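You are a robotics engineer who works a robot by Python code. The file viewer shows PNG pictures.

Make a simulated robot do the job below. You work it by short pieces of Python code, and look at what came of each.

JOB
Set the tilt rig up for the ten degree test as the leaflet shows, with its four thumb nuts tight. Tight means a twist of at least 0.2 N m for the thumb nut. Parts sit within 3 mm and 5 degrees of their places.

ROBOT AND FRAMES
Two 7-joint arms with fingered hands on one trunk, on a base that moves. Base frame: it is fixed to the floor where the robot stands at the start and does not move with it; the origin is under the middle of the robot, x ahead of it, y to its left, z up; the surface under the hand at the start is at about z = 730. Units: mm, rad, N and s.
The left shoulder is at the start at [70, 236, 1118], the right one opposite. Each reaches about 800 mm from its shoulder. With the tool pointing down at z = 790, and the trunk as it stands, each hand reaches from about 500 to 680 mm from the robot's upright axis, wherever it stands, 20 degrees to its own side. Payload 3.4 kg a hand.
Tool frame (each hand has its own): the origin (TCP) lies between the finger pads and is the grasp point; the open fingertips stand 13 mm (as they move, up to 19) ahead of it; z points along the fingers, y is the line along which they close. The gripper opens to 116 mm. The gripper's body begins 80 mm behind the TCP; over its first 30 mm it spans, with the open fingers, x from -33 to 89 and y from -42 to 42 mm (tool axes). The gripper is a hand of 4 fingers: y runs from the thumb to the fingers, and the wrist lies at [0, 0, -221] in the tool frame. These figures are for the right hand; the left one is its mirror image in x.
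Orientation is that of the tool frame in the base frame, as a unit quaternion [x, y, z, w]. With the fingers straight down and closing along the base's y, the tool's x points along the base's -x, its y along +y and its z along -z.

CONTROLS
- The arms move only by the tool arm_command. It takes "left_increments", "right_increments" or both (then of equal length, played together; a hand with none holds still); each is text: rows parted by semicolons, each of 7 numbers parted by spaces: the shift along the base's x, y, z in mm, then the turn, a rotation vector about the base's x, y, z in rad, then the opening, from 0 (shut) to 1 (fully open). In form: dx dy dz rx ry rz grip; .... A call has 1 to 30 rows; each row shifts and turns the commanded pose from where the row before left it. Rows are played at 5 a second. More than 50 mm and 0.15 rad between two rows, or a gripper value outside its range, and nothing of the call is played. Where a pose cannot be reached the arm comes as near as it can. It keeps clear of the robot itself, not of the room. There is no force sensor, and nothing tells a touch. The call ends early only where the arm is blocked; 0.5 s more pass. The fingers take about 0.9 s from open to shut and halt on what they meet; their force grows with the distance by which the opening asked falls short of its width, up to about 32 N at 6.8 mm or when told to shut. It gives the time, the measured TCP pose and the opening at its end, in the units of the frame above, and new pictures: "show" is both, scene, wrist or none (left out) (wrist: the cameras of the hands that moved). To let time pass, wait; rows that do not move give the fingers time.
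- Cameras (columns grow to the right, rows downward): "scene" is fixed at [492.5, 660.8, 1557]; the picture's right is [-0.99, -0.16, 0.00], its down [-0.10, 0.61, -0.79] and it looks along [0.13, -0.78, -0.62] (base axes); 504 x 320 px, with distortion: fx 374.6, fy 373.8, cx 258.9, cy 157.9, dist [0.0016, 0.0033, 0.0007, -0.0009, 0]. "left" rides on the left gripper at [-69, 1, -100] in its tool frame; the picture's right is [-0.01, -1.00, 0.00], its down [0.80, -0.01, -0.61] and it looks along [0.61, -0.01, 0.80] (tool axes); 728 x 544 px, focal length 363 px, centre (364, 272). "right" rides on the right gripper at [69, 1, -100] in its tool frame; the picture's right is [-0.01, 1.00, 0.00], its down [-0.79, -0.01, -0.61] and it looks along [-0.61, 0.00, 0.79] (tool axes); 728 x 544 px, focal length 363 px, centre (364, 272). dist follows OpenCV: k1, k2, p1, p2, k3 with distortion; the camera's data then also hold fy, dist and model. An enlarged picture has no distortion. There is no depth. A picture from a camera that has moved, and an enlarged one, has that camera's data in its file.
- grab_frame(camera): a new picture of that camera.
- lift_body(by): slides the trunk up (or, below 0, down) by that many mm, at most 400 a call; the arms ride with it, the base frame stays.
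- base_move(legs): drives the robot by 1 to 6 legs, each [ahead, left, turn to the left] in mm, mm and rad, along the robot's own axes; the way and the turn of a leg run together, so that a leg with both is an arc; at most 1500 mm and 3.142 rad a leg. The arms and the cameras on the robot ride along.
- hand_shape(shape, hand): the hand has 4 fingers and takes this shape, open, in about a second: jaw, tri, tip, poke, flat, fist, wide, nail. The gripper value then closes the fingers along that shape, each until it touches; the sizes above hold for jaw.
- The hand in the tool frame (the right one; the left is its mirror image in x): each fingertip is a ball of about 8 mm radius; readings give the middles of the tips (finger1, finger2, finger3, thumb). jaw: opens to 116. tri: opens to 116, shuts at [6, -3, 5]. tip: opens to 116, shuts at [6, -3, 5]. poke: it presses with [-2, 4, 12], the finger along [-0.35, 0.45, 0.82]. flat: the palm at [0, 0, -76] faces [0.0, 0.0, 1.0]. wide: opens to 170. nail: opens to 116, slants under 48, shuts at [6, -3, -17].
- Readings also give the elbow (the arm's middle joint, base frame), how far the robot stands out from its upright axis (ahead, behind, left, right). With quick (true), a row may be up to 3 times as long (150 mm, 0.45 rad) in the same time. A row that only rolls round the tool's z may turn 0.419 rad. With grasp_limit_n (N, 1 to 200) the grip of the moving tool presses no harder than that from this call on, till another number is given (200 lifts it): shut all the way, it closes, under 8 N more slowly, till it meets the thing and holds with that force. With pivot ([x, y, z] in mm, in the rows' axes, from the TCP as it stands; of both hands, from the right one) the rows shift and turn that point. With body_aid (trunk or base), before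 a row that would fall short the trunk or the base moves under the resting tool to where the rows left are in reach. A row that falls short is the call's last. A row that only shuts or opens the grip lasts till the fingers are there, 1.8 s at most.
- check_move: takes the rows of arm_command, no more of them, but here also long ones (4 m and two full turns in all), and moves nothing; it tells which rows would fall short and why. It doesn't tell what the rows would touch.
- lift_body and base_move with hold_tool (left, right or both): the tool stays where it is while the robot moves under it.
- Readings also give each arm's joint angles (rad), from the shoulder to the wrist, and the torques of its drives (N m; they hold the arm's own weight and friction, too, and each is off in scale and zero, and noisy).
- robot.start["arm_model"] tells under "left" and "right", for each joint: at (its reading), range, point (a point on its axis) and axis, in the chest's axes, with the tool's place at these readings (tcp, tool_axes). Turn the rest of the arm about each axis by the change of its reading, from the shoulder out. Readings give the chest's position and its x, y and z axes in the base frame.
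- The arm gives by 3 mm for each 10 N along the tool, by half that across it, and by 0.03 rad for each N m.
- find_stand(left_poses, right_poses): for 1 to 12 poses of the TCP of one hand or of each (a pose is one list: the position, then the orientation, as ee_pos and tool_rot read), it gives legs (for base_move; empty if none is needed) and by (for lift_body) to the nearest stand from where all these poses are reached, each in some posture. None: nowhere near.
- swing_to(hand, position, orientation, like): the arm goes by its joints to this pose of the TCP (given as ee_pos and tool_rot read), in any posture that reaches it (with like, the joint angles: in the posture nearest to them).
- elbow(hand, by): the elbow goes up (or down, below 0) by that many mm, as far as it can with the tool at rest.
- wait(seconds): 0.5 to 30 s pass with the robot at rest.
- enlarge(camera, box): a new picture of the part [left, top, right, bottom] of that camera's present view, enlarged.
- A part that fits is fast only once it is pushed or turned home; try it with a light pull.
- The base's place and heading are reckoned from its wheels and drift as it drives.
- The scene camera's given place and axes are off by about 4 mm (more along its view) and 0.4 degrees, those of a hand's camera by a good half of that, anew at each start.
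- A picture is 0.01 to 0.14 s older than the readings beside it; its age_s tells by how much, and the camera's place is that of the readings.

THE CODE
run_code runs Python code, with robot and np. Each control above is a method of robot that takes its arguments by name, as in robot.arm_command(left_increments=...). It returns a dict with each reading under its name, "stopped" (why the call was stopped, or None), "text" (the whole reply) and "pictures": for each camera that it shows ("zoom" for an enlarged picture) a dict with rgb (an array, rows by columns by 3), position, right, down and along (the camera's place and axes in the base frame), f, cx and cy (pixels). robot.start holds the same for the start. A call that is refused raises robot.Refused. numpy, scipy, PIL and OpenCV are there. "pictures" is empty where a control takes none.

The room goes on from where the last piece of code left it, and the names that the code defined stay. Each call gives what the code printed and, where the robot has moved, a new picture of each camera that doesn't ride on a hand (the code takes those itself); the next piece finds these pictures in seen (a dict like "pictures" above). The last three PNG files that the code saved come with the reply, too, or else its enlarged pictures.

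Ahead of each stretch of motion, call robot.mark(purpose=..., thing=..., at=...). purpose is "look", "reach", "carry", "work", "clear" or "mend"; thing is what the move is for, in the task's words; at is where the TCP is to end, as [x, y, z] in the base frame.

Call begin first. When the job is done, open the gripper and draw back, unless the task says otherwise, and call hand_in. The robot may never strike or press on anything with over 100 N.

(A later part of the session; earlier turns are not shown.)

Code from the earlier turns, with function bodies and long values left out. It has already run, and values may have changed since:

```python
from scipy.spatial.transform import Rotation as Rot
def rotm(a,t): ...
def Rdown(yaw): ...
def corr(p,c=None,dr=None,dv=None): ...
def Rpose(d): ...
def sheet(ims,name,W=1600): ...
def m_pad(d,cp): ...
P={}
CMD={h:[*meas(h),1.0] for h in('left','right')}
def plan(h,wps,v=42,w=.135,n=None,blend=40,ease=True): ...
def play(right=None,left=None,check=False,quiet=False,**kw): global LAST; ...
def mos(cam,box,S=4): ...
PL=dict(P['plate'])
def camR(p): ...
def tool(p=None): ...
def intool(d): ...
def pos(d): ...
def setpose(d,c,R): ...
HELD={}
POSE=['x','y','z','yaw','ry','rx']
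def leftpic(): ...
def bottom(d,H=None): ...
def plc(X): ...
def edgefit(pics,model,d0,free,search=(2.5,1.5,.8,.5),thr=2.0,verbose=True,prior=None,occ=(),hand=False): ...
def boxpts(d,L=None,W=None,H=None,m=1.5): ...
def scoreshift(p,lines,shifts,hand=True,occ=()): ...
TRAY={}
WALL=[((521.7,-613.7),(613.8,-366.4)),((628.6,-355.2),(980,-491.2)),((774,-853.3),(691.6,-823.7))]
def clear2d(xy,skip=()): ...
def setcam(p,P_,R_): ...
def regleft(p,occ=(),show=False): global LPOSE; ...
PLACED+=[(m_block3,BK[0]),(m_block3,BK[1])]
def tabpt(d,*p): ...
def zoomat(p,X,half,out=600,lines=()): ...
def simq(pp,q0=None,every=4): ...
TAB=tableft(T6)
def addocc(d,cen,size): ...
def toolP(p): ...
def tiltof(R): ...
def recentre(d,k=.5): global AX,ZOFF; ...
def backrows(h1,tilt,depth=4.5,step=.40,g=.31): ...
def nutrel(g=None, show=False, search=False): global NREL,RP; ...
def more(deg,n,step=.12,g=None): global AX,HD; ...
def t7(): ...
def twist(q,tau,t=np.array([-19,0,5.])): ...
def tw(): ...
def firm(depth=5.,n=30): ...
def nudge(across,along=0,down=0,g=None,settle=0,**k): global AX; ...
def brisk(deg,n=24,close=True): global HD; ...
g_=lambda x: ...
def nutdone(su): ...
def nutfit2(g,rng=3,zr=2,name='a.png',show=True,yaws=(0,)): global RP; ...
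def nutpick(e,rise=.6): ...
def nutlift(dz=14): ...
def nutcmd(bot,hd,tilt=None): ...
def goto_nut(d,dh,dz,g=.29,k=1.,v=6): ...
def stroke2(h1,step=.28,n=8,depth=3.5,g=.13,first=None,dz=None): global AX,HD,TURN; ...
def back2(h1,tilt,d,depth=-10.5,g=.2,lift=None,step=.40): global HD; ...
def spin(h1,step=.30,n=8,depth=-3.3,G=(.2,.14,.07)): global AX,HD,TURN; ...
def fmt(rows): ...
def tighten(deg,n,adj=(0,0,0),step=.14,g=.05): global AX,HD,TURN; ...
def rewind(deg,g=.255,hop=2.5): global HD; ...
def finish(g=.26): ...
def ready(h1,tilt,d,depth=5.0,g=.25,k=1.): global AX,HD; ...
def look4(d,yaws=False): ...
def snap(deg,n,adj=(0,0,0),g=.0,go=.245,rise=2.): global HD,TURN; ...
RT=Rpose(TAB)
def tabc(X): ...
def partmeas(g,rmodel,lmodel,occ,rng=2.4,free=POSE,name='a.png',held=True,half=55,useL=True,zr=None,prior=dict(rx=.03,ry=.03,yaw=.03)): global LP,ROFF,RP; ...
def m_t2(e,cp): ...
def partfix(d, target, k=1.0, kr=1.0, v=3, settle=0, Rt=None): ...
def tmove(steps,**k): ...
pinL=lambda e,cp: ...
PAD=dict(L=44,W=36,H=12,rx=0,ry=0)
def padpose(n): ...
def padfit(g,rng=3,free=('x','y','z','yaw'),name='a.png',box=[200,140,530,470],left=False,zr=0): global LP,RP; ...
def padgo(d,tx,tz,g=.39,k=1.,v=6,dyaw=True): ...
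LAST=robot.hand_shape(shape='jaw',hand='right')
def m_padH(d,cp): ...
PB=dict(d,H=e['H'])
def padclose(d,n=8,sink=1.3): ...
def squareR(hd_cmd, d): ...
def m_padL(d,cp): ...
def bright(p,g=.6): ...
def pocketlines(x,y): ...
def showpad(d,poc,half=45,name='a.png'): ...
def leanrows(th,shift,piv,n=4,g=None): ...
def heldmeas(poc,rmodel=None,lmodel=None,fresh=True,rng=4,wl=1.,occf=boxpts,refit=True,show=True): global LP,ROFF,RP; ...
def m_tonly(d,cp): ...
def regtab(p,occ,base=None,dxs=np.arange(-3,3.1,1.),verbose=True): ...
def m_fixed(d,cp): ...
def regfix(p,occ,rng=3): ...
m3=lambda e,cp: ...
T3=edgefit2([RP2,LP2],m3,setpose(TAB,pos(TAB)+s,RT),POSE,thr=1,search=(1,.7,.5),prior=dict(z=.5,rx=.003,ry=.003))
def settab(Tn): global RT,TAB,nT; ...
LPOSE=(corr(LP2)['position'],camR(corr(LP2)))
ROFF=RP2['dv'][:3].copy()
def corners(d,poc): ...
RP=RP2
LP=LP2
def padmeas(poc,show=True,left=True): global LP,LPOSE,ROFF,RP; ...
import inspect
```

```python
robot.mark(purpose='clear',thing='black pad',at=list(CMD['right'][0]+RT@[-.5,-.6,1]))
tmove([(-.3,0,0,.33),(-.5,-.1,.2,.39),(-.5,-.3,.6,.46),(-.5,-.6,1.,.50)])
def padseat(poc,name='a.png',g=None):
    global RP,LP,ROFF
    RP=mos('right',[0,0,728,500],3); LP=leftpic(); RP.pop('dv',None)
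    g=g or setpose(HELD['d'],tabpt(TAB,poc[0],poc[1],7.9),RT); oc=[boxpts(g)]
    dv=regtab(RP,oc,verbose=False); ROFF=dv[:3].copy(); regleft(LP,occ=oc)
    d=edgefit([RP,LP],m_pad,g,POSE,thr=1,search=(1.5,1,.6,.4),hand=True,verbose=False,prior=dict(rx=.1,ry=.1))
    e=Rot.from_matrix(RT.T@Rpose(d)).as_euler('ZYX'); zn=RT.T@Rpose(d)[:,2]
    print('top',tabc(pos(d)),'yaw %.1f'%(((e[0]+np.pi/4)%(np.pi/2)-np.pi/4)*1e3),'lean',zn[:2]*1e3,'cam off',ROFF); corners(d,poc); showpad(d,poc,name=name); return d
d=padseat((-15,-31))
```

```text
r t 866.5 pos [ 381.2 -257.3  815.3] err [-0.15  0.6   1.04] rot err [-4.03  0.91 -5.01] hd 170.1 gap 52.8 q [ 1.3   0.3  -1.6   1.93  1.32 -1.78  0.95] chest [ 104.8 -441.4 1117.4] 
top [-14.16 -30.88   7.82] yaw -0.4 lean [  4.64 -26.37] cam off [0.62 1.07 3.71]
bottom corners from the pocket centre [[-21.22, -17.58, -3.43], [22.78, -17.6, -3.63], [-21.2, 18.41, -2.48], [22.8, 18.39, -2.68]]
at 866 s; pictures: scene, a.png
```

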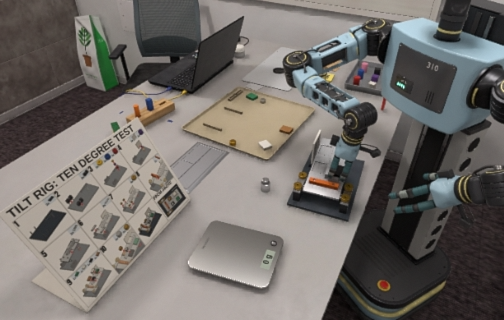

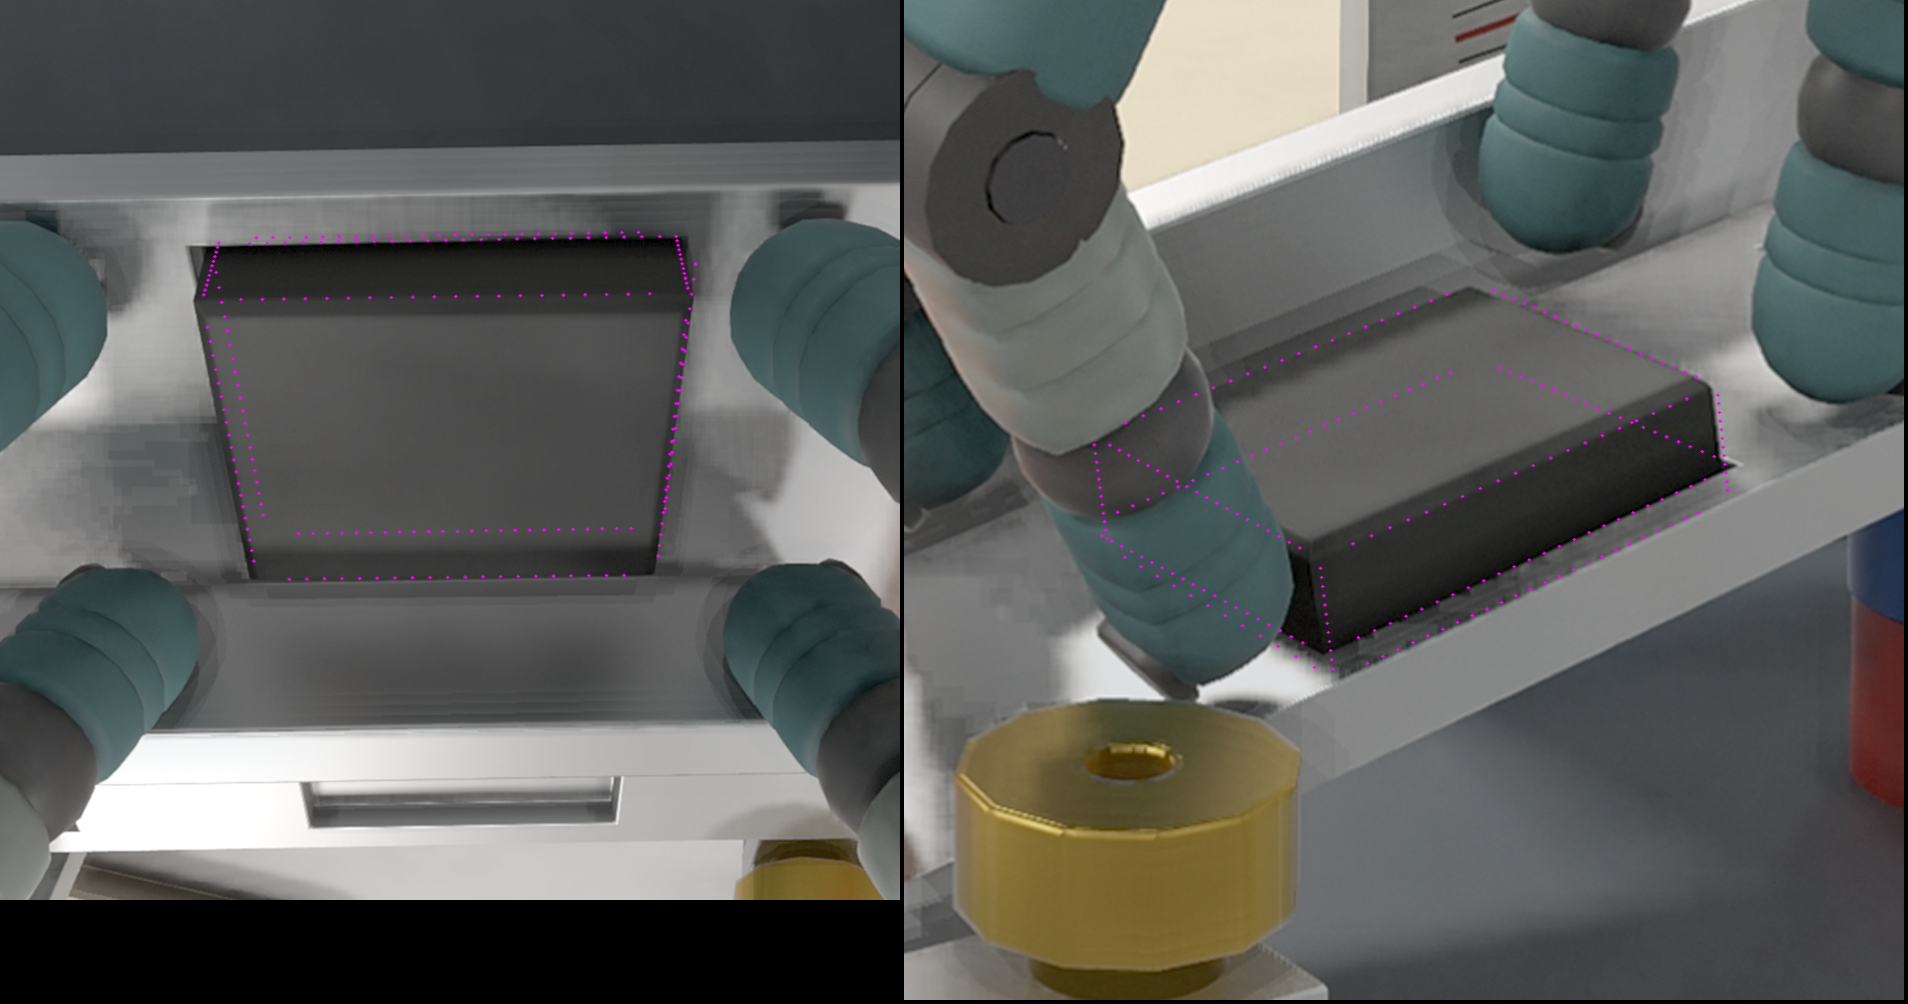

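```python
BLK=setpose(HELD['d'],tabpt(TAB,-14.4,-30.6,7.9),RT)
print(TRAY); print(P['cork']); print(PB, PAD)
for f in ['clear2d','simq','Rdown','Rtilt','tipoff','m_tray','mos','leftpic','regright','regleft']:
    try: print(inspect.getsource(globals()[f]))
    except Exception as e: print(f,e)
print([k for k in P]); print(LAST['right_fingertips']); print([ (m.__name__) for m,_ in PLACED])
print('T3' in globals(), T3)
```

```text
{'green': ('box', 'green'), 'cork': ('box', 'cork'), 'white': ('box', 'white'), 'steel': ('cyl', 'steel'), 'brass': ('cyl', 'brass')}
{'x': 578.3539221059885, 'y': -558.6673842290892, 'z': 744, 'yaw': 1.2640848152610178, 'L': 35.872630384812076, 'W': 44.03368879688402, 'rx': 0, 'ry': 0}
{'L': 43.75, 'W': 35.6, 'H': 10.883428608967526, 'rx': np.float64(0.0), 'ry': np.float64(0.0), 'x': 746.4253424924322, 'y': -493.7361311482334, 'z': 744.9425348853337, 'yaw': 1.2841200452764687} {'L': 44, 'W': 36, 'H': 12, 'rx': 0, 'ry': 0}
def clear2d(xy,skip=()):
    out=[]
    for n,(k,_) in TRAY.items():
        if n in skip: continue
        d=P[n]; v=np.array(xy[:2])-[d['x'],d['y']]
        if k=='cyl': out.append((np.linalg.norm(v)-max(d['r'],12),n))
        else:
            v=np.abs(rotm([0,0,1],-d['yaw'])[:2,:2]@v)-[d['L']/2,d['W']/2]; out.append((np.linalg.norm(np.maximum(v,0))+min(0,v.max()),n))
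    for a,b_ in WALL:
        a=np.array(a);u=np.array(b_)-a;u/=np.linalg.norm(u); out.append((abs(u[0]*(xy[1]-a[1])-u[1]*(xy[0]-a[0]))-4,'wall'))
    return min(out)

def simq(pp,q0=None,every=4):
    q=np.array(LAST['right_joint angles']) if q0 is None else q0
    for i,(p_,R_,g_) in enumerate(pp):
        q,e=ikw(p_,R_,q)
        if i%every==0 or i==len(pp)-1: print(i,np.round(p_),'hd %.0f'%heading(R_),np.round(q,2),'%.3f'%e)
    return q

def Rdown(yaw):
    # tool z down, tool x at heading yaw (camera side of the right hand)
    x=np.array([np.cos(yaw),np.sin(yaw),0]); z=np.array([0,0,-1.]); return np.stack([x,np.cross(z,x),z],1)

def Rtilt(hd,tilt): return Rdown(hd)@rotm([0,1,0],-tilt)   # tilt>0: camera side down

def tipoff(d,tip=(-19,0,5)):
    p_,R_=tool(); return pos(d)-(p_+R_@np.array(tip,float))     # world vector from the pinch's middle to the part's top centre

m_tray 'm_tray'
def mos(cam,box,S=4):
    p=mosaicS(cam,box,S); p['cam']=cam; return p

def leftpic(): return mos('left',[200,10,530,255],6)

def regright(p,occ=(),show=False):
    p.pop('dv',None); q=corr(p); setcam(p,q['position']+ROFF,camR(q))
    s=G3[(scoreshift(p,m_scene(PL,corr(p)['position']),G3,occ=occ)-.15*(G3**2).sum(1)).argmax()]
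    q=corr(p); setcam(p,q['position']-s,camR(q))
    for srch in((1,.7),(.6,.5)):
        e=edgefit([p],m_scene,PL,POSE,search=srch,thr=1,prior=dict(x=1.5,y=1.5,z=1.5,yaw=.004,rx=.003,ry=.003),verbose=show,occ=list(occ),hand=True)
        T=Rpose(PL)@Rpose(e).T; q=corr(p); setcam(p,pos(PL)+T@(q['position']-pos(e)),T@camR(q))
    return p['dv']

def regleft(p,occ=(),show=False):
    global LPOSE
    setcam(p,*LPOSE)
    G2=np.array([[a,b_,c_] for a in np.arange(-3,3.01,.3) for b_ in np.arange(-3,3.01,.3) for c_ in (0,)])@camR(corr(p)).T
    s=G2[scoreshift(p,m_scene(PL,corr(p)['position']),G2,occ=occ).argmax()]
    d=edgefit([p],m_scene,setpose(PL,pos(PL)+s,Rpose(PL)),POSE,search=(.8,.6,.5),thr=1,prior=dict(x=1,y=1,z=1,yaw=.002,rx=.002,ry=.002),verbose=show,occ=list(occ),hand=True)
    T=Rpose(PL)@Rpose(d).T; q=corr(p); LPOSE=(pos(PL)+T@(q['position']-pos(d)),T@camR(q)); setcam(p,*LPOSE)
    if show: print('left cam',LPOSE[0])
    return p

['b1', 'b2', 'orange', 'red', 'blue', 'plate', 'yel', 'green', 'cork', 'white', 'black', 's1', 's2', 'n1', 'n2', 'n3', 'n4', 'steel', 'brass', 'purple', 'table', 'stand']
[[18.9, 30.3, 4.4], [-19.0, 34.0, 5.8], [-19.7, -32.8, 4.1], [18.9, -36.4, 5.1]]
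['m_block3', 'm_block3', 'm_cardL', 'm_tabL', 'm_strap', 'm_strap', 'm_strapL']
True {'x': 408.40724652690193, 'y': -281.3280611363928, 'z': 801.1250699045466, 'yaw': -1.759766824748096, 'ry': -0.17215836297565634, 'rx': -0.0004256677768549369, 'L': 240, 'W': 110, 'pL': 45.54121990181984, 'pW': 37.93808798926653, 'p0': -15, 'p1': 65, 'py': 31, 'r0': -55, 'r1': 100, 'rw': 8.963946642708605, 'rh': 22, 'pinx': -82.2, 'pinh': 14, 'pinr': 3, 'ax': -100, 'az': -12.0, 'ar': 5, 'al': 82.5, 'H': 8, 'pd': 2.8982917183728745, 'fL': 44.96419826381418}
at 866 s; pictures: none, as the robot has not moved
```

```python
PLACED.append((m_pad,BLK)); addocc(BLK,(0,0,-4.4),(44,36,11))
def tabmeas(upd=True,show=False,occ=(),fresh=True,useL=True):
    global RP,LP,ROFF
    if fresh: RP=mos('right',[0,0,728,544],3); LP=leftpic()
    RP.pop('dv',None); q=corr(RP); setcam(RP,q['position']+ROFF,camR(q)); regfix(RP,occ)
    setcam(LP,*LPOSE)
    e=edgefit([LP],m_fixed,PL,POSE,search=(.8,.6,.5),thr=1,prior=dict(x=1,y=1,z=1,yaw=.002,rx=.002,ry=.002),verbose=False,occ=list(occ),hand=True)
    T=Rpose(PL)@Rpose(e).T; q=corr(LP); setcam(LP,pos(PL)+T@(q['position']-pos(e)),T@camR(q))
    out=[]
    for ps in ([RP],[LP],[RP,LP]):
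        Gv=np.array([Rpose(PL)@[a,b_,0] for a in np.arange(-1,1.01,.5) for b_ in np.arange(-4,4.01,.3)])
        s=Gv[sum(scoreshift(p,m_tonly(PL,corr(p)['position']),Gv,occ=occ) for p in ps).argmax()]
        g=setpose(PL,pos(PL)+s,Rpose(PL))
        e=edgefit(ps,m_tonly,g,['x','y','yaw'],search=(1.2,.8,.5),thr=.6,verbose=False,occ=list(occ),hand=True,prior=dict(x=3,y=3,yaw=.02))
        T=Rpose(e)@Rpose(PL).T; Tn=setpose(TAB,pos(e)+T@(pos(TAB)-pos(PL)),T@RT); out.append(Tn)
        print(len(ps),ps[0]['cam'],'origin',plc(pos(Tn)),'axle v %.2f'%plc(tabpt(Tn,-100,0,-12))[1],'high end v %.2f'%plc(tabpt(Tn,120,0,0))[1],'yaw %.1f'%((Tn['yaw']-PL['yaw'])*1e3))
    if upd: settab(out[-1])
    return out
o=tabmeas(False)
print('wall',WALL)
pc=padpose('cork'); print(pc,np.degrees(pc['yaw']))
for s in (1,-1):
    for t in (1,-1): print(s,t,clear2d(tabpt(pc,s*22,t*18,0),skip=('cork',)))
```

```text
{'x': 424.72, 'y': -185.84, 'z': 742.88, 'yaw': -1.7724, 'ry': 0.0009, 'rx': 0.0021} n 194 in 138 med 0.082
{'x': 424.73, 'y': -185.65, 'z': 742.34, 'yaw': -1.7715, 'ry': -0.0002, 'rx': 0.0007} n 176 in 137 med 0.065
1 right origin [96.51  3.2  58.79] axle v 1.90 high end v 4.80 yaw 13.5
1 left origin [96.96  2.52 58.79] axle v 1.14 high end v 4.20 yaw 14.2
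2 right origin [97.03  3.03 58.79] axle v 1.62 high end v 4.76 yaw 14.6
wall [((521.7, -613.7), (613.8, -366.4)), ((628.6, -355.2), (980, -491.2)), ((774, -853.3), (691.6, -823.7))]
{'L': 44, 'W': 36, 'H': 12, 'rx': 0, 'ry': 0, 'x': 578.3539221059885, 'y': -558.6673842290892, 'z': 744.6, 'yaw': 2.8348811420559143} 162.42672486103066
1 1 (np.float64(8.808193993693985), 'wall')
1 -1 (np.float64(7.016234862318324), 'wall')
-1 1 (np.float64(52.75365047579648), 'wall')
-1 -1 (np.float64(50.96169134442083), 'wall')
at 866 s; pictures: 4988_zoom.png, 4989_zoom.png, 4990_zoom.png
```

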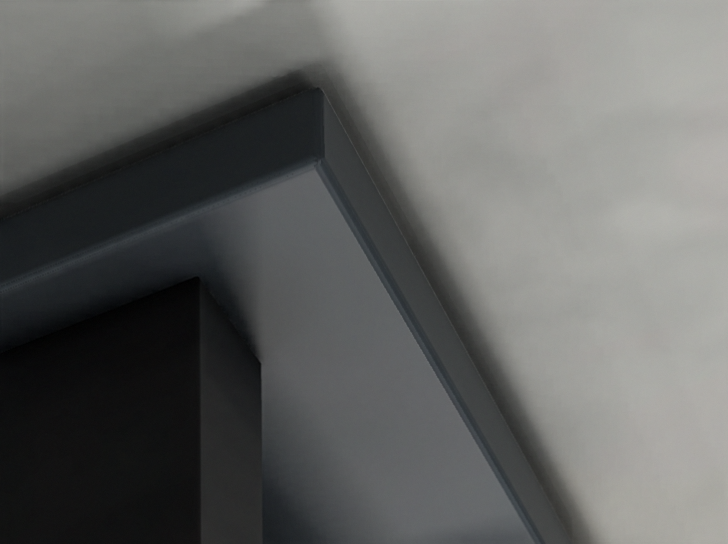

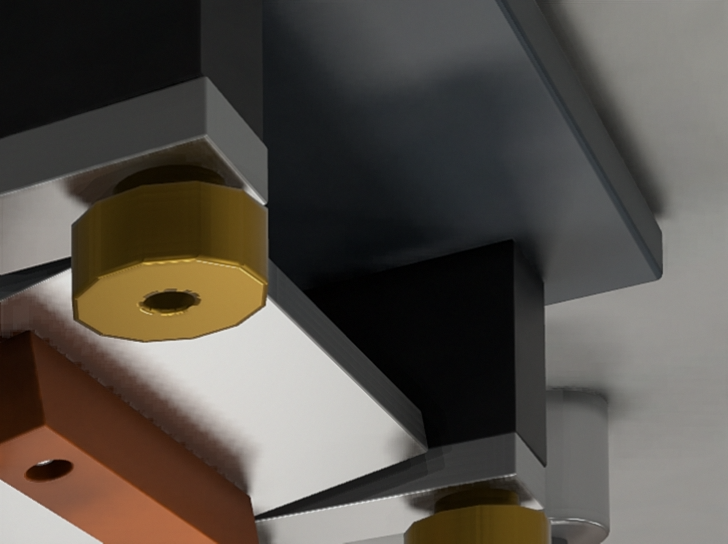

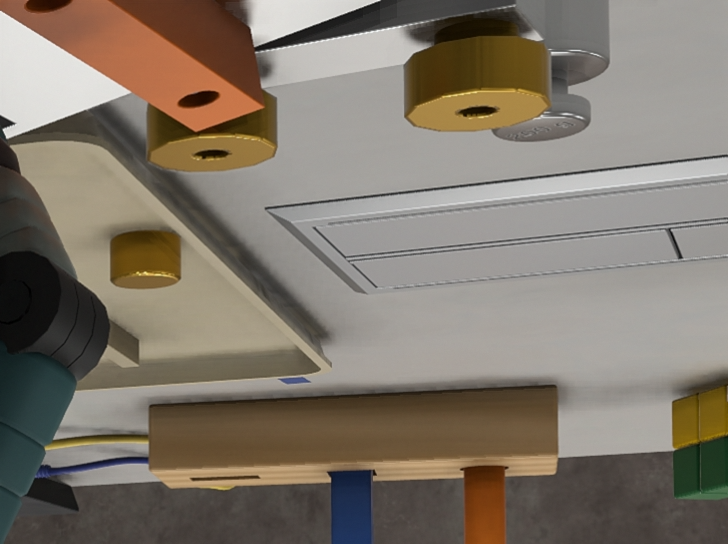

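```python
c0,R0,g0=CMD['right']; hd=pc['yaw']+np.pi/2; Rc_=Rdown(hd)
hov=pos(pc)+Rc_@[-1.9,-15,0]+[0,0,27]
Rm=Rdown(np.radians(200))
wps=[(c0+RT@[0,-3,14],R0,.5),(c0+RT@[0,-6,40],R0,.5),(np.array([430,-310,880.]),Rdown(np.radians(190)),.55),(np.array([500,-420,880.]),Rdown(np.radians(220)),.6),(hov+[0,0,45],Rc_,.64),(hov,Rc_,.64)]
pp=plan('right',wps,blend=30); play(pp,check=True); simq(pp,every=2)
for p_,R_,g_ in pp: print(plc(p_).round(0),end=' ')
```

```text
15 rows: every row is in reach
right 
0 [ 379. -254.  832.] hd 170 [ 1.32  0.29 -1.57  1.94  1.35 -1.81  0.95] 0.000
2 [ 403. -280.  867.] hd 180 [ 1.36  0.51 -1.48  2.13  1.41 -1.76  0.73] 0.000
4 [ 437. -322.  879.] hd 193 [ 1.34  0.83 -1.41  2.3   1.45 -1.67  0.35] 0.000
6 [ 472. -376.  880.] hd 208 [ 1.33  1.11 -1.39  2.41  1.47 -1.62 -0.09] 0.000
8 [ 509. -434.  873.] hd 223 [ 1.3   1.4  -1.39  2.45  1.48 -1.55 -0.59] 0.000
10 [ 551. -497.  846.] hd 238 [ 1.23  1.67 -1.45  2.4   1.44 -1.4  -1.14] 0.000
12 [ 590. -557.  811.] hd 251 [ 1.17  1.81 -1.53  2.27  1.42 -1.24 -1.64] 0.000
14 [ 593. -561.  772.] hd 252 [ 1.12  1.75 -1.61  2.2   1.34 -1.13 -1.65] 0.000
[ 76. -31.  90.] [ 82. -22. 115.] [ 97.  -2. 124.] [112.  18. 132.] [131.  40. 137.] [154.  62. 138.] [178.  85. 138.] [201. 107. 137.] [226. 132. 131.] [253. 159. 117.] [280. 185. 103.] [307. 212.  89.] [331. 236.  69.] [335. 240.  43.] [335. 240.  29.]
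at 866 s; pictures: scene
```

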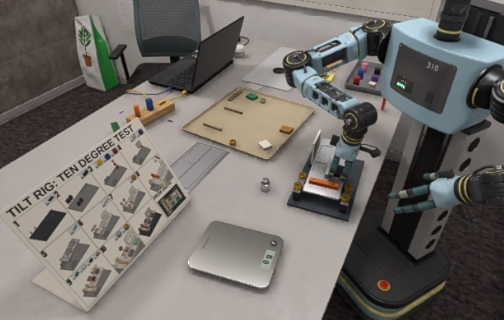

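```python
robot.mark(purpose='reach',thing='cork pad',at=list(hov))
play(pp)
g=dict(PB,x=pc['x'],y=pc['y'],yaw=pc['yaw'],z=744.3)
dk=padfit(g,rng=4,zr=1.6,box=[150,100,600,480])
print(dk)
```

```text
r t 870.7 pos [ 593.2 -560.2  773.4] err [-0.03  1.18  1.8 ] rot err [-3.23 -2.36 -7.08] hd 252.0 gap 74.3 q [ 1.21  1.75 -1.7   2.21  1.32 -1.16 -1.63] chest [ 105.4 -442.8 1119.6] 
{'x': 579.71, 'y': -562.03, 'z': 745.17, 'yaw': 2.835} n 80 in 80 med 0.033
in tool [ 3.56 13.83 28.02] yaw off 5.3 mrad [[19.5, 45.4, 5.3], [-19.3, 45.0, 4.7], [-19.4, -44.5, 4.8], [19.3, -45.4, 4.8]]
{'L': 43.75, 'W': 35.6, 'H': 10.883428608967526, 'rx': np.float64(0.0), 'ry': np.float64(0.0), 'x': 579.70647266758, 'y': -562.034436093488, 'z': 745.1675745038639, 'yaw': 2.834993336586563}
at 871 s; pictures: scene, a.png
```

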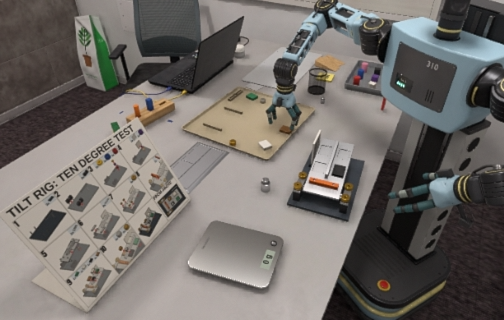

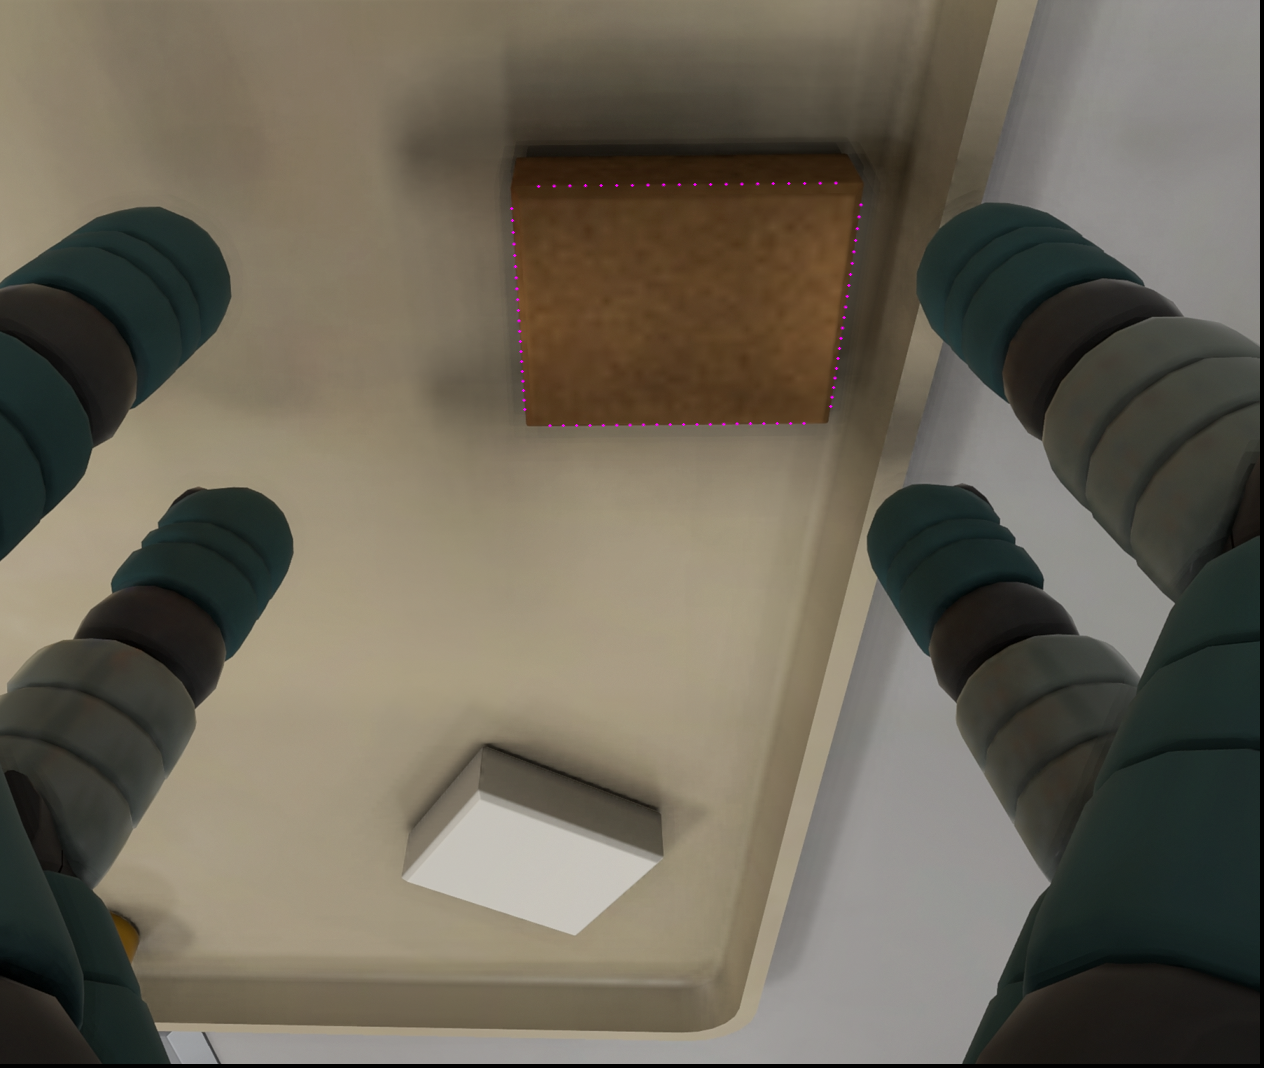

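```python
q=corr(RP); print({k:(v if k!='rgb' else v.shape) for k,v in q.items()})
def backp(p,px,z):
    q=corr(p); r=q['along']+q['right']*(px[0]-q['cx'])/q['f']+q['down']*(px[1]-q['cy'])/q['f']; return q['position']+r*(z-q['position'][2])/r[2]
p_,R_=tool()
for z in (745.2,746.4):
  for px in [(997,0),(947,200),(875,480),(800,780),(1037,0),(985,190)]:
    X=backp(RP,np.array(px)/.7,z); print(z,px,'pad frame',Rpose(dk).T@(X-pos(dk)),'tool',R_.T@(X-p_))
zoomat(bright(RP),pos(dk)+Rpose(dk)@[22,0,0],35,900)['rgb'].shape
sheet([zoomat(bright(RP),pos(dk)+Rpose(dk)@[22,0,0],35,900)['rgb']],'a.png',900)
```

```text
{'position': array([ 570.52, -626.22,  867.56]), 'right': array([-0.95,  0.31,  0.  ]), 'down': array([0.25, 0.76, 0.6 ]), 'along': array([ 0.19,  0.57, -0.8 ]), 'f': 1450.4, 'cx': 855.5, 'cy': 687.5, 'age_s': 0.03, 'rgb': (1520, 1800, 3), 'cam': 'right', 'gy': array([[[-0.04, -0.05, -0.07],
        [-0.03, -0.05, -0.07],
        [-0.02, -0.05, -0.07],
        ...,
        [ 0.06,  0.11,  0.11],
        [ 0.06,  0.12,  0.11],
        [ 0.06,  0.12,  0.11]],

       [[-0.04, -0.06, -0.1 ],
        [-0.04, -0.06, -0.1 ],
        [-0.03, -0.07, -0.11],
        ...,
        [ 0.08,  0.14,  0.15],
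        [ 0.08,  0.15,  0.14],
        [ 0.07,  0.15,  0.14]],

       [[-0.05, -0.09, -0.16],
        [-0.05, -0.09, -0.16],
        [-0.04, -0.1 , -0.16],
        ...,
        [ 0.1 ,  0.16,  0.19],
        [ 0.09,  0.16,  0.17],
        [ 0.09,  0.17,  0.17]],

       ...,

       [[ 0.05, -0.07,  0.09],
        [ 0.02, -0.07,  0.04],
        [-0.02, -0.05, -0.03],
        ...,
        [ 0.01,  0.08,  0.08],
        [-0.06,  0.06,  0.02],
        [-0.09,  0.06, -0.01]],

       [[ 0.06, -0.03,  0.11],
        [ 0.03, -0.04,  0.07],
        [-0.02, -0.04,  0.  ],
        ...,
        [-0.04,  0.03,  0.07],
        [-0.1 ,  0.02,  0.03],
        [-0.13,  0.02,  0.  ]],

       [[ 0.06, -0.01,  0.1 ],
        [ 0.03, -0.03,  0.06],
        [-0.01, -0.03,  0.01],
        ...,
        [-0.05,  0.01,  0.06],
        [-0.1 ,  0.  ,  0.03],
        [-0.12,  0.  ,  0.01]]], shape=(1520, 1800, 3), dtype=float32), 'gx': array([[[ 0.03,  0.02,  0.01],
        [ 0.05,  0.03,  0.01],
        [ 0.07,  0.06,  0.03],
        ...,
        [ 0.  ,  0.05,  0.1 ],
        [ 0.  ,  0.04,  0.08],
        [ 0.  ,  0.03,  0.06]],

       [[ 0.04,  0.02,  0.01],
        [ 0.05,  0.03,  0.01],
        [ 0.07,  0.06,  0.02],
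        ...,
        [-0.01,  0.06,  0.09],
        [ 0.  ,  0.05,  0.07],
        [ 0.  ,  0.04,  0.05]],

       [[ 0.04,  0.02,  0.  ],
        [ 0.06,  0.03,  0.01],
        [ 0.08,  0.05,  0.01],
        ...,
        [-0.01,  0.06,  0.08],
        [-0.01,  0.05,  0.06],
        [-0.  ,  0.04,  0.05]],

       ...,

       [[-0.02, -0.06,  0.01],
        [-0.02, -0.07,  0.02],
        [-0.02, -0.06,  0.03],
        ...,
        [ 0.05, -0.  , -0.14],
        [ 0.04,  0.01, -0.08],
        [ 0.03,  0.01, -0.05]],

       [[-0.06, -0.07, -0.04],
        [-0.07, -0.07, -0.04],
        [-0.06, -0.02, -0.04],
        ...,
        [-0.03, -0.02, -0.2 ],
        [-0.01,  0.  , -0.12],
        [-0.01,  0.01, -0.08]],

       [[-0.09, -0.08, -0.07],
        [-0.11, -0.08, -0.08],
        [-0.1 , -0.01, -0.08],
        ...,
        [-0.09, -0.03, -0.24],
        [-0.05, -0.  , -0.15],
        [-0.03,  0.01, -0.1 ]]], shape=(1520, 1800, 3), dtype=float32), 'im': array([[[194.69, 187.87, 170.17],
        [194.68, 187.8 , 170.16],
        [194.65, 187.79, 170.11],
        ...,
        [193.72, 192.07, 191.18],
        [193.73, 192.14, 191.37],
        [193.85, 192.39, 191.42]],

       [[194.54, 187.78, 170.14],
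        [194.49, 187.68, 170.07],
        [194.54, 187.67, 170.06],
        ...,
        [193.9 , 192.56, 191.49],
        [193.93, 192.61, 191.64],
        [193.99, 192.67, 191.64]],

       [[194.39, 187.67, 170.08],
        [194.39, 187.63, 170.04],
        [194.54, 187.65, 170.06],
        ...,
        [194.06, 192.94, 191.75],
        [194.11, 193.06, 191.91],
        [194.16, 193.03, 191.98]],

       ...,

       [[ 83.66,  79.53,  74.73],
        [ 83.72,  79.41,  74.74],
        [ 83.99,  79.47,  74.87],
        ...,
        [ 80.75,  78.53,  75.09],
        [ 80.97,  78.62,  75.19],
        [ 81.08,  78.76,  75.47]],

       [[ 84.28,  79.87,  75.38],
        [ 83.92,  79.37,  75.14],
        [ 83.68,  79.04,  74.78],
        ...,
        [ 80.43,  78.47,  75.39],
        [ 80.43,  78.54,  75.27],
        [ 80.46,  78.64,  75.33]],

       [[ 84.96,  80.38,  76.02],
        [ 84.24,  79.59,  75.62],
        [ 83.48,  78.81,  74.93],
        ...,
        [ 80.09,  78.16,  75.58],
        [ 79.99,  78.27,  75.24],
        [ 80.07,  78.41,  75.14]]], shape=(1520, 1800, 3), dtype=float32)}
745.2 (997, 0) pad frame [33.63 38.45  0.03] tool [42.19 47.26 28.07]
745.2 (947, 200) pad frame [32.57 15.43  0.03] tool [19.17 46.32 28.  ]
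745.2 (875, 480) pad frame [ 30.26 -28.23   0.03] tool [-24.51  44.24  27.88]
745.2 (800, 780) pad frame [  26.84 -100.79    0.03] tool [-97.08  41.2   27.66]
745.2 (1037, 0) pad frame [38.08 38.41  0.03] tool [42.17 51.71 28.06]
745.2 (985, 190) pad frame [37.04 16.67  0.03] tool [20.43 50.78 28.  ]
746.4 (997, 0) pad frame [33.2  38.7   1.23] tool [42.45 46.82 26.87]
746.4 (947, 200) pad frame [32.15 15.91  1.23] tool [19.65 45.9  26.8 ]
746.4 (875, 480) pad frame [ 29.86 -27.33   1.23] tool [-23.6   43.84  26.68]
746.4 (800, 780) pad frame [ 26.47 -99.18   1.23] tool [-95.47  40.82  26.47]
746.4 (1037, 0) pad frame [37.61 38.66  1.23] tool [42.42 51.23 26.87]
746.4 (985, 190) pad frame [36.57 17.13  1.23] tool [20.89 50.31 26.8 ]
at 871 s; pictures: a.png
```

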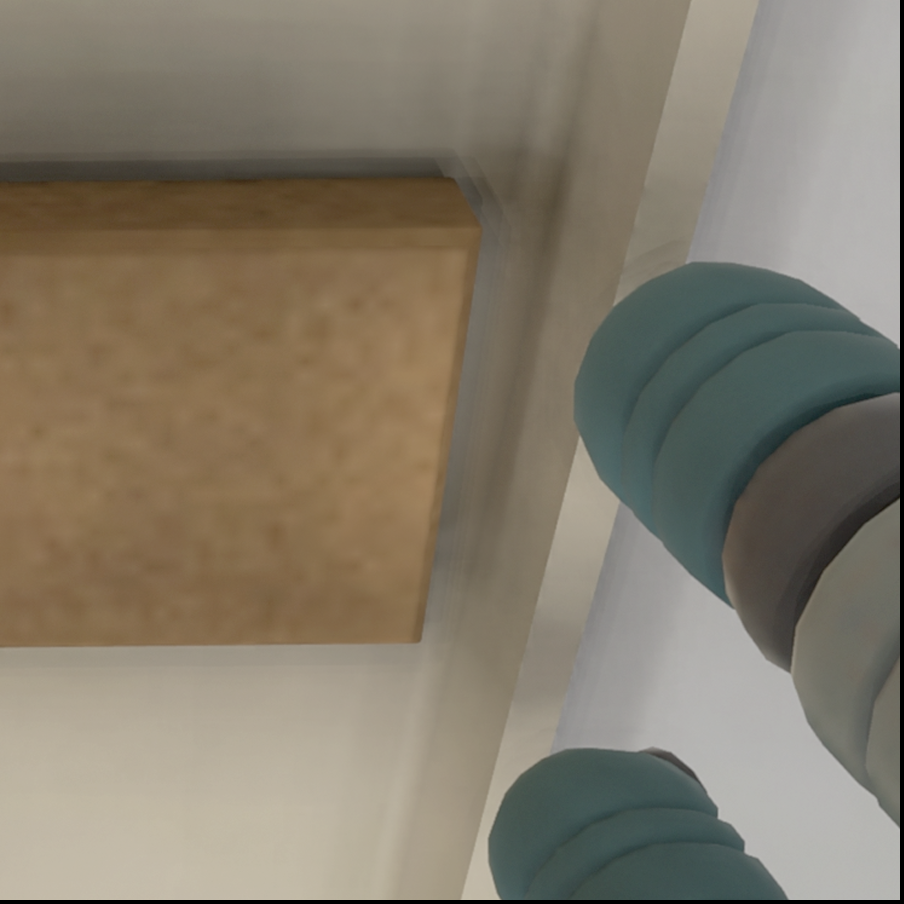

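```python
c0,R0,g0=CMD['right']; e=R0@(intool(dk)-[1.9,19.5,15.5]); Q=rotm([0,0,1],.004)
robot.mark(purpose='reach',thing='cork pad',at=list(c0+e))
play([[c0+[e[0]*.7,e[1]*.7,e[2]*.4],Q@R0,g0],[c0+[e[0],e[1],e[2]*.8],Q@R0,g0],[c0+e,Q@R0,g0]])
dk=padfit(dk,rng=2,zr=1.6,box=[150,100,600,480])
```

```text
r t 871.7 pos [ 597.7 -564.8  759.6] err [-0.43 -0.12  0.52] rot err [-3.98  2.04 -1.08] hd 252.6 gap 74.3 q [ 1.19  1.73 -1.71  2.17  1.31 -1.12 -1.65] chest [ 105.4 -442.7 1119.6] 
{'x': 580.96, 'y': -561.7, 'z': 744.13, 'yaw': 2.8332} n 78 in 78 med 0.026
in tool [ 1.   18.52 14.24] yaw off -4.3 mrad [[19.5, 45.4, 5.3], [-19.3, 45.0, 4.7], [-19.4, -44.5, 4.8], [19.3, -45.4, 4.8]]
at 872 s; pictures: scene, a.png
```

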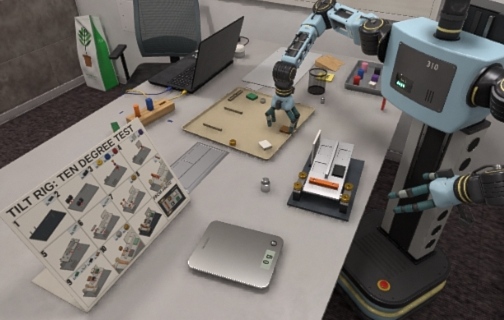

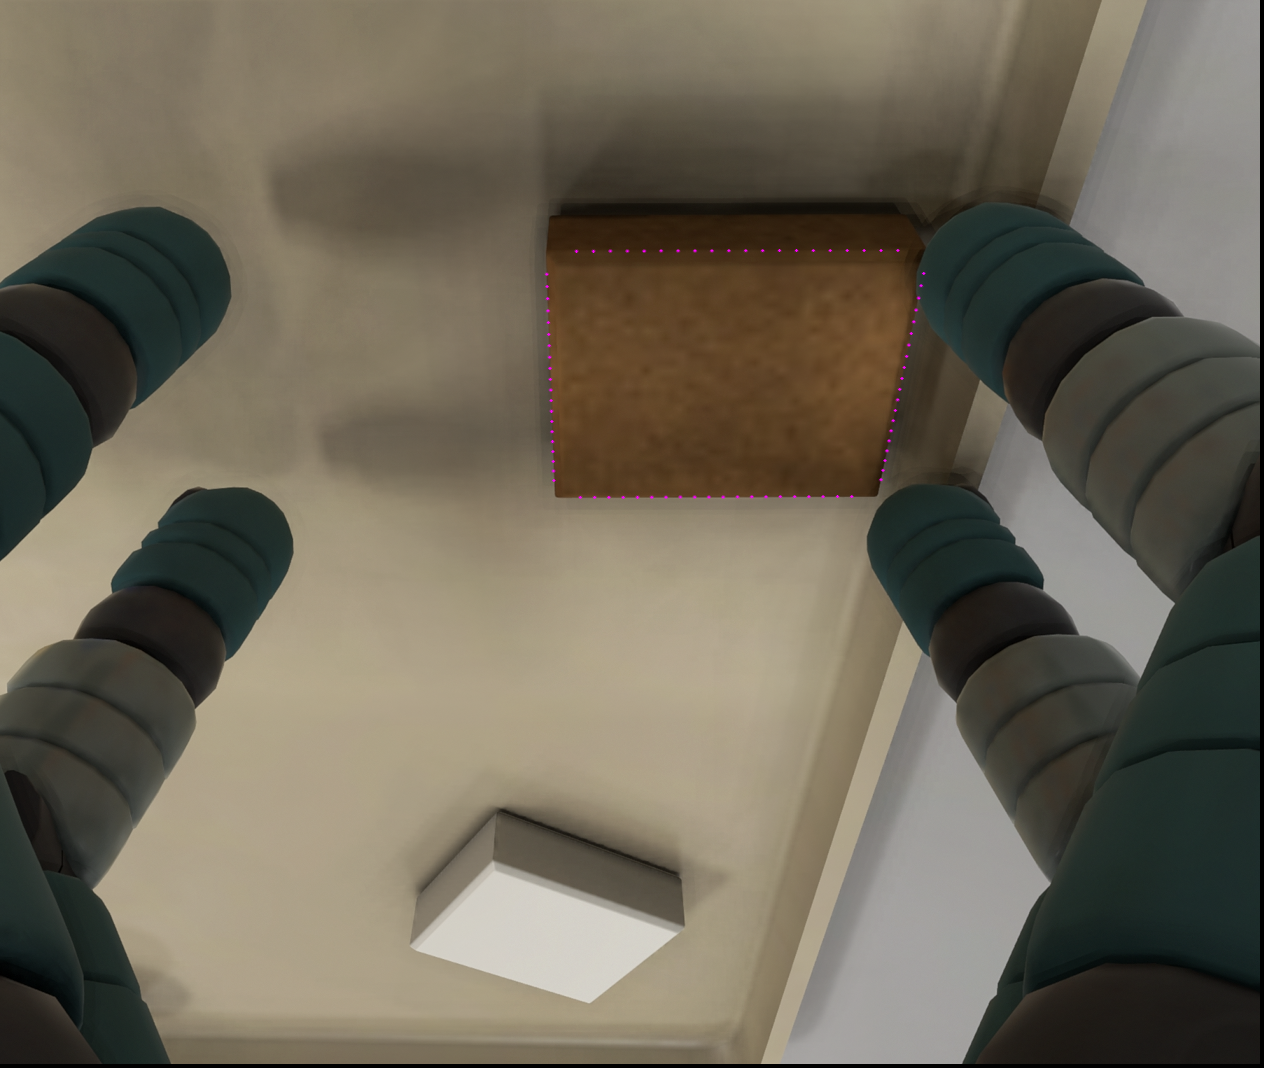

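```python
c0,R0,g0=CMD['right']
rows=[[c0+R0@np.array(s[:3]),R0,s[3]] for s in [(-.6,-.8,2.0,.64),(-.8,-1,2.7,.60),(-.8,-1,4,.56),(-.8,-2,6.3,.52),(-.8,-3,8.5,.48),(-.8,-3.5,9.5,.46)]]
robot.mark(purpose='work',thing='cork pad',at=list(rows[-1][0]))
play(rows)
p_,R_=tool(); dk=padfit(setpose(dk,pos(dk)-Rpose(dk)@[16,0,0],Rpose(dk)),rng=5,zr=1.6,box=[150,100,600,480])
```

```text
r t 873.4 pos [ 601.9 -564.9  751.4] err [0.19 0.06 1.82] rot err [-3.98  2.04 -1.08] hd 252.6 gap 54.6 q [ 1.18  1.71 -1.72  2.14  1.31 -1.09 -1.66] chest [ 105.5 -442.8 1119.6] 
{'x': 595.91, 'y': -566.68, 'z': 745.09, 'yaw': 2.8147} n 77 in 77 med 0.051
in tool [2.48 5.74 6.14] yaw off -22.4 mrad [[19.8, 37.0, 5.0], [-19.3, 35.7, 4.8], [-19.0, -35.0, 3.7], [19.4, -35.0, 4.6]]
at 873 s; pictures: scene, a.png
```

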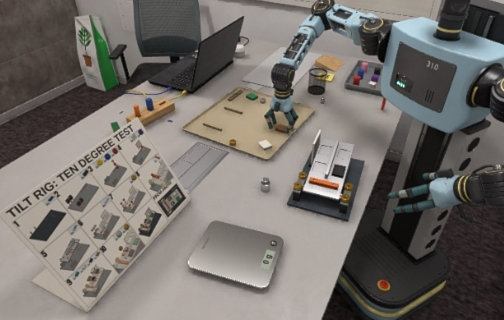

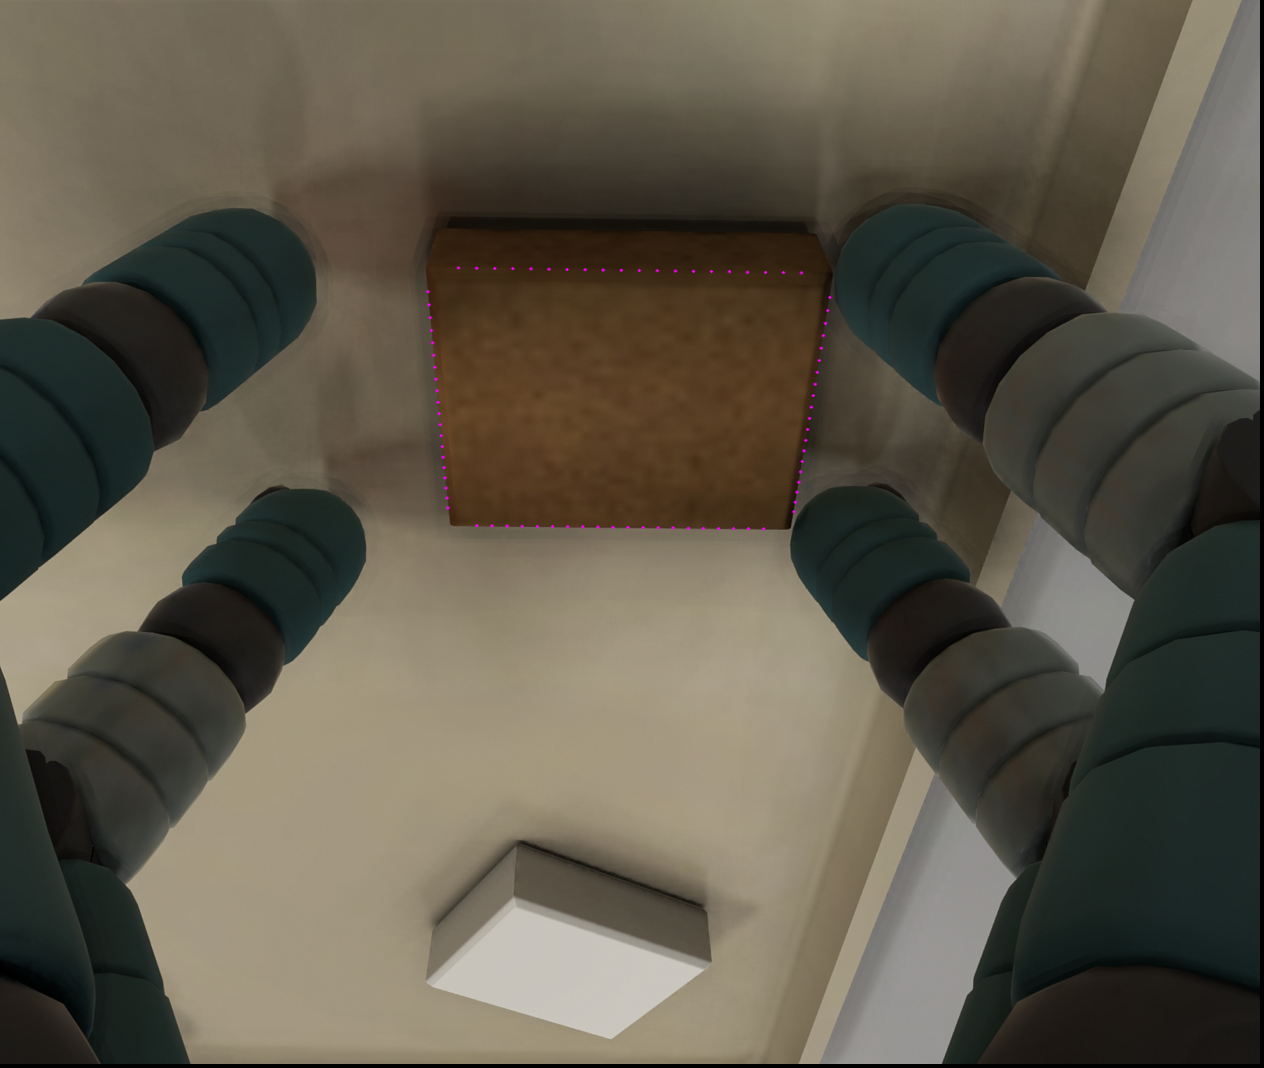

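```python
c0,R0,g0=CMD['right']; Q=rotm([0,0,1],-.012); R1=Q@R0
rows=[[c0+R0@np.array(s[:3]),R1,s[3]] for s in [(-.2,.8,2.2,.43),(-.3,1.5,3.6,.39),(-.3,1.8,4.3,.32),(-.3,1.8,4.7,.22)]]
robot.mark(purpose='reach',thing='cork pad',at=list(rows[-1][0]))
play(rows,grasp_limit_n=8); print(LAST['right_fingertips'])
p_,R_=tool(); dk=padfit(setpose(dk,p_+R_@[2.6,.3,3.2],Rpose(dk)),rng=2,zr=1.6,box=[150,100,600,480])
```

```text
r t 874.9 pos [ 599.3 -564.8  746.4] err [-0.78 -0.66  1.52] rot err [-5.14  3.68  0.92] hd 252.0 gap 41.1 q [ 1.17  1.7  -1.73  2.13  1.29 -1.08 -1.64] chest [ 105.4 -442.8 1119.6] 
[[19.5, 26.8, 3.7], [-19.4, 28.5, 3.7], [-19.0, -26.8, 4.3], [19.2, -28.2, 3.9]]
{'x': 600.51, 'y': -564.12, 'z': 742.76, 'yaw': 2.8407} n 58 in 58 med 0.017
in tool [ 0.75 -0.51  2.93] yaw off 11.0 mrad [[19.5, 26.8, 3.7], [-19.4, 28.5, 3.7], [-19.0, -26.8, 4.3], [19.2, -28.2, 3.9]]
at 875 s; pictures: scene, a.png
```

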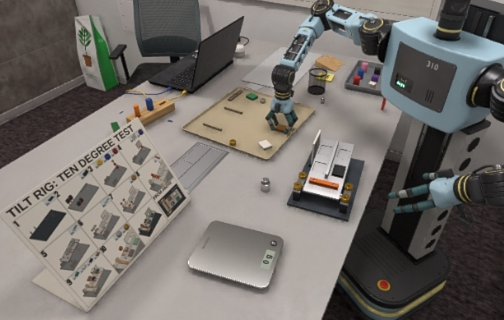

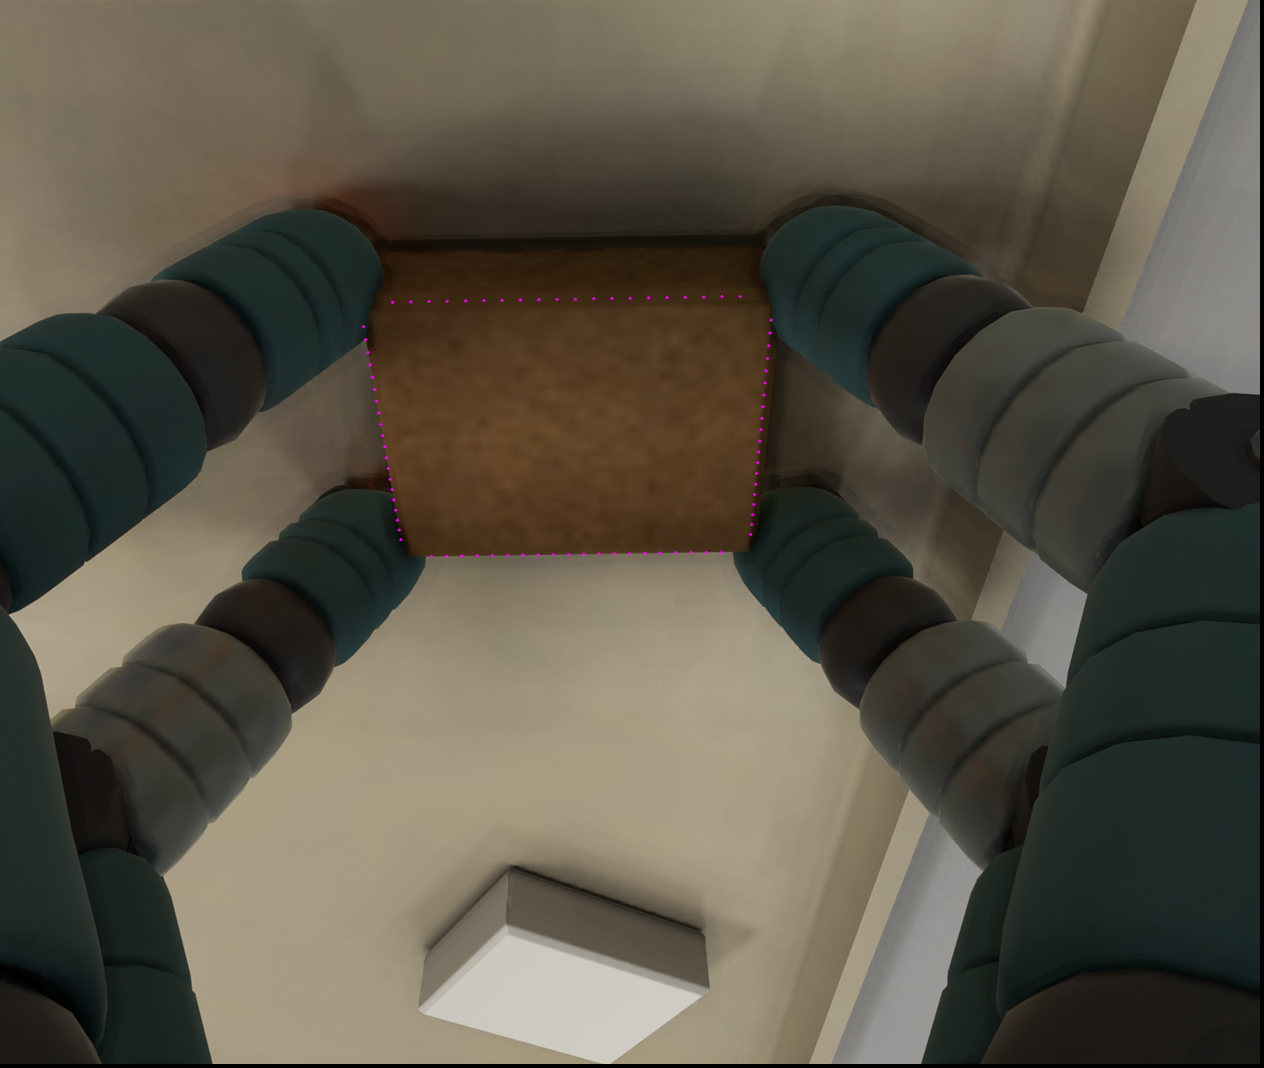

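```python
c0,R0,g0=CMD['right']
robot.mark(purpose='carry',thing='cork pad',at=list(tabpt(TAB,-15,31,22)))
play([[c0+[0,0,z],R0,g0] for z in (3,9,16)])
p_,R_=tool(); dk=padfit(setpose(dk,p_+R_@[.75,-.5,2.9],Rpose(dk)),rng=2,zr=1.6,box=[150,100,600,480],free=POSE)
```

```text
r t 876.0 pos [ 599.9 -564.2  761.1] err [-0.18 -0.06  0.22] rot err [-5.59  0.89  0.92] hd 252.0 gap 41.1 q [ 1.18  1.73 -1.7   2.16  1.32 -1.12 -1.65] chest [ 105.3 -442.8 1119.6] 
{'x': 599.57, 'y': -562.39, 'z': 755.11, 'yaw': 2.8367, 'ry': 0.0048, 'rx': -0.0028} n 53 in 51 med 0.014
in tool [-1.6   0.91  5.73] yaw off 7.8 mrad [[19.5, 26.8, 3.7], [-19.4, 28.5, 3.7], [-19.0, -26.8, 4.3], [19.2, -28.2, 3.9]]
at 876 s; pictures: scene, a.png
```

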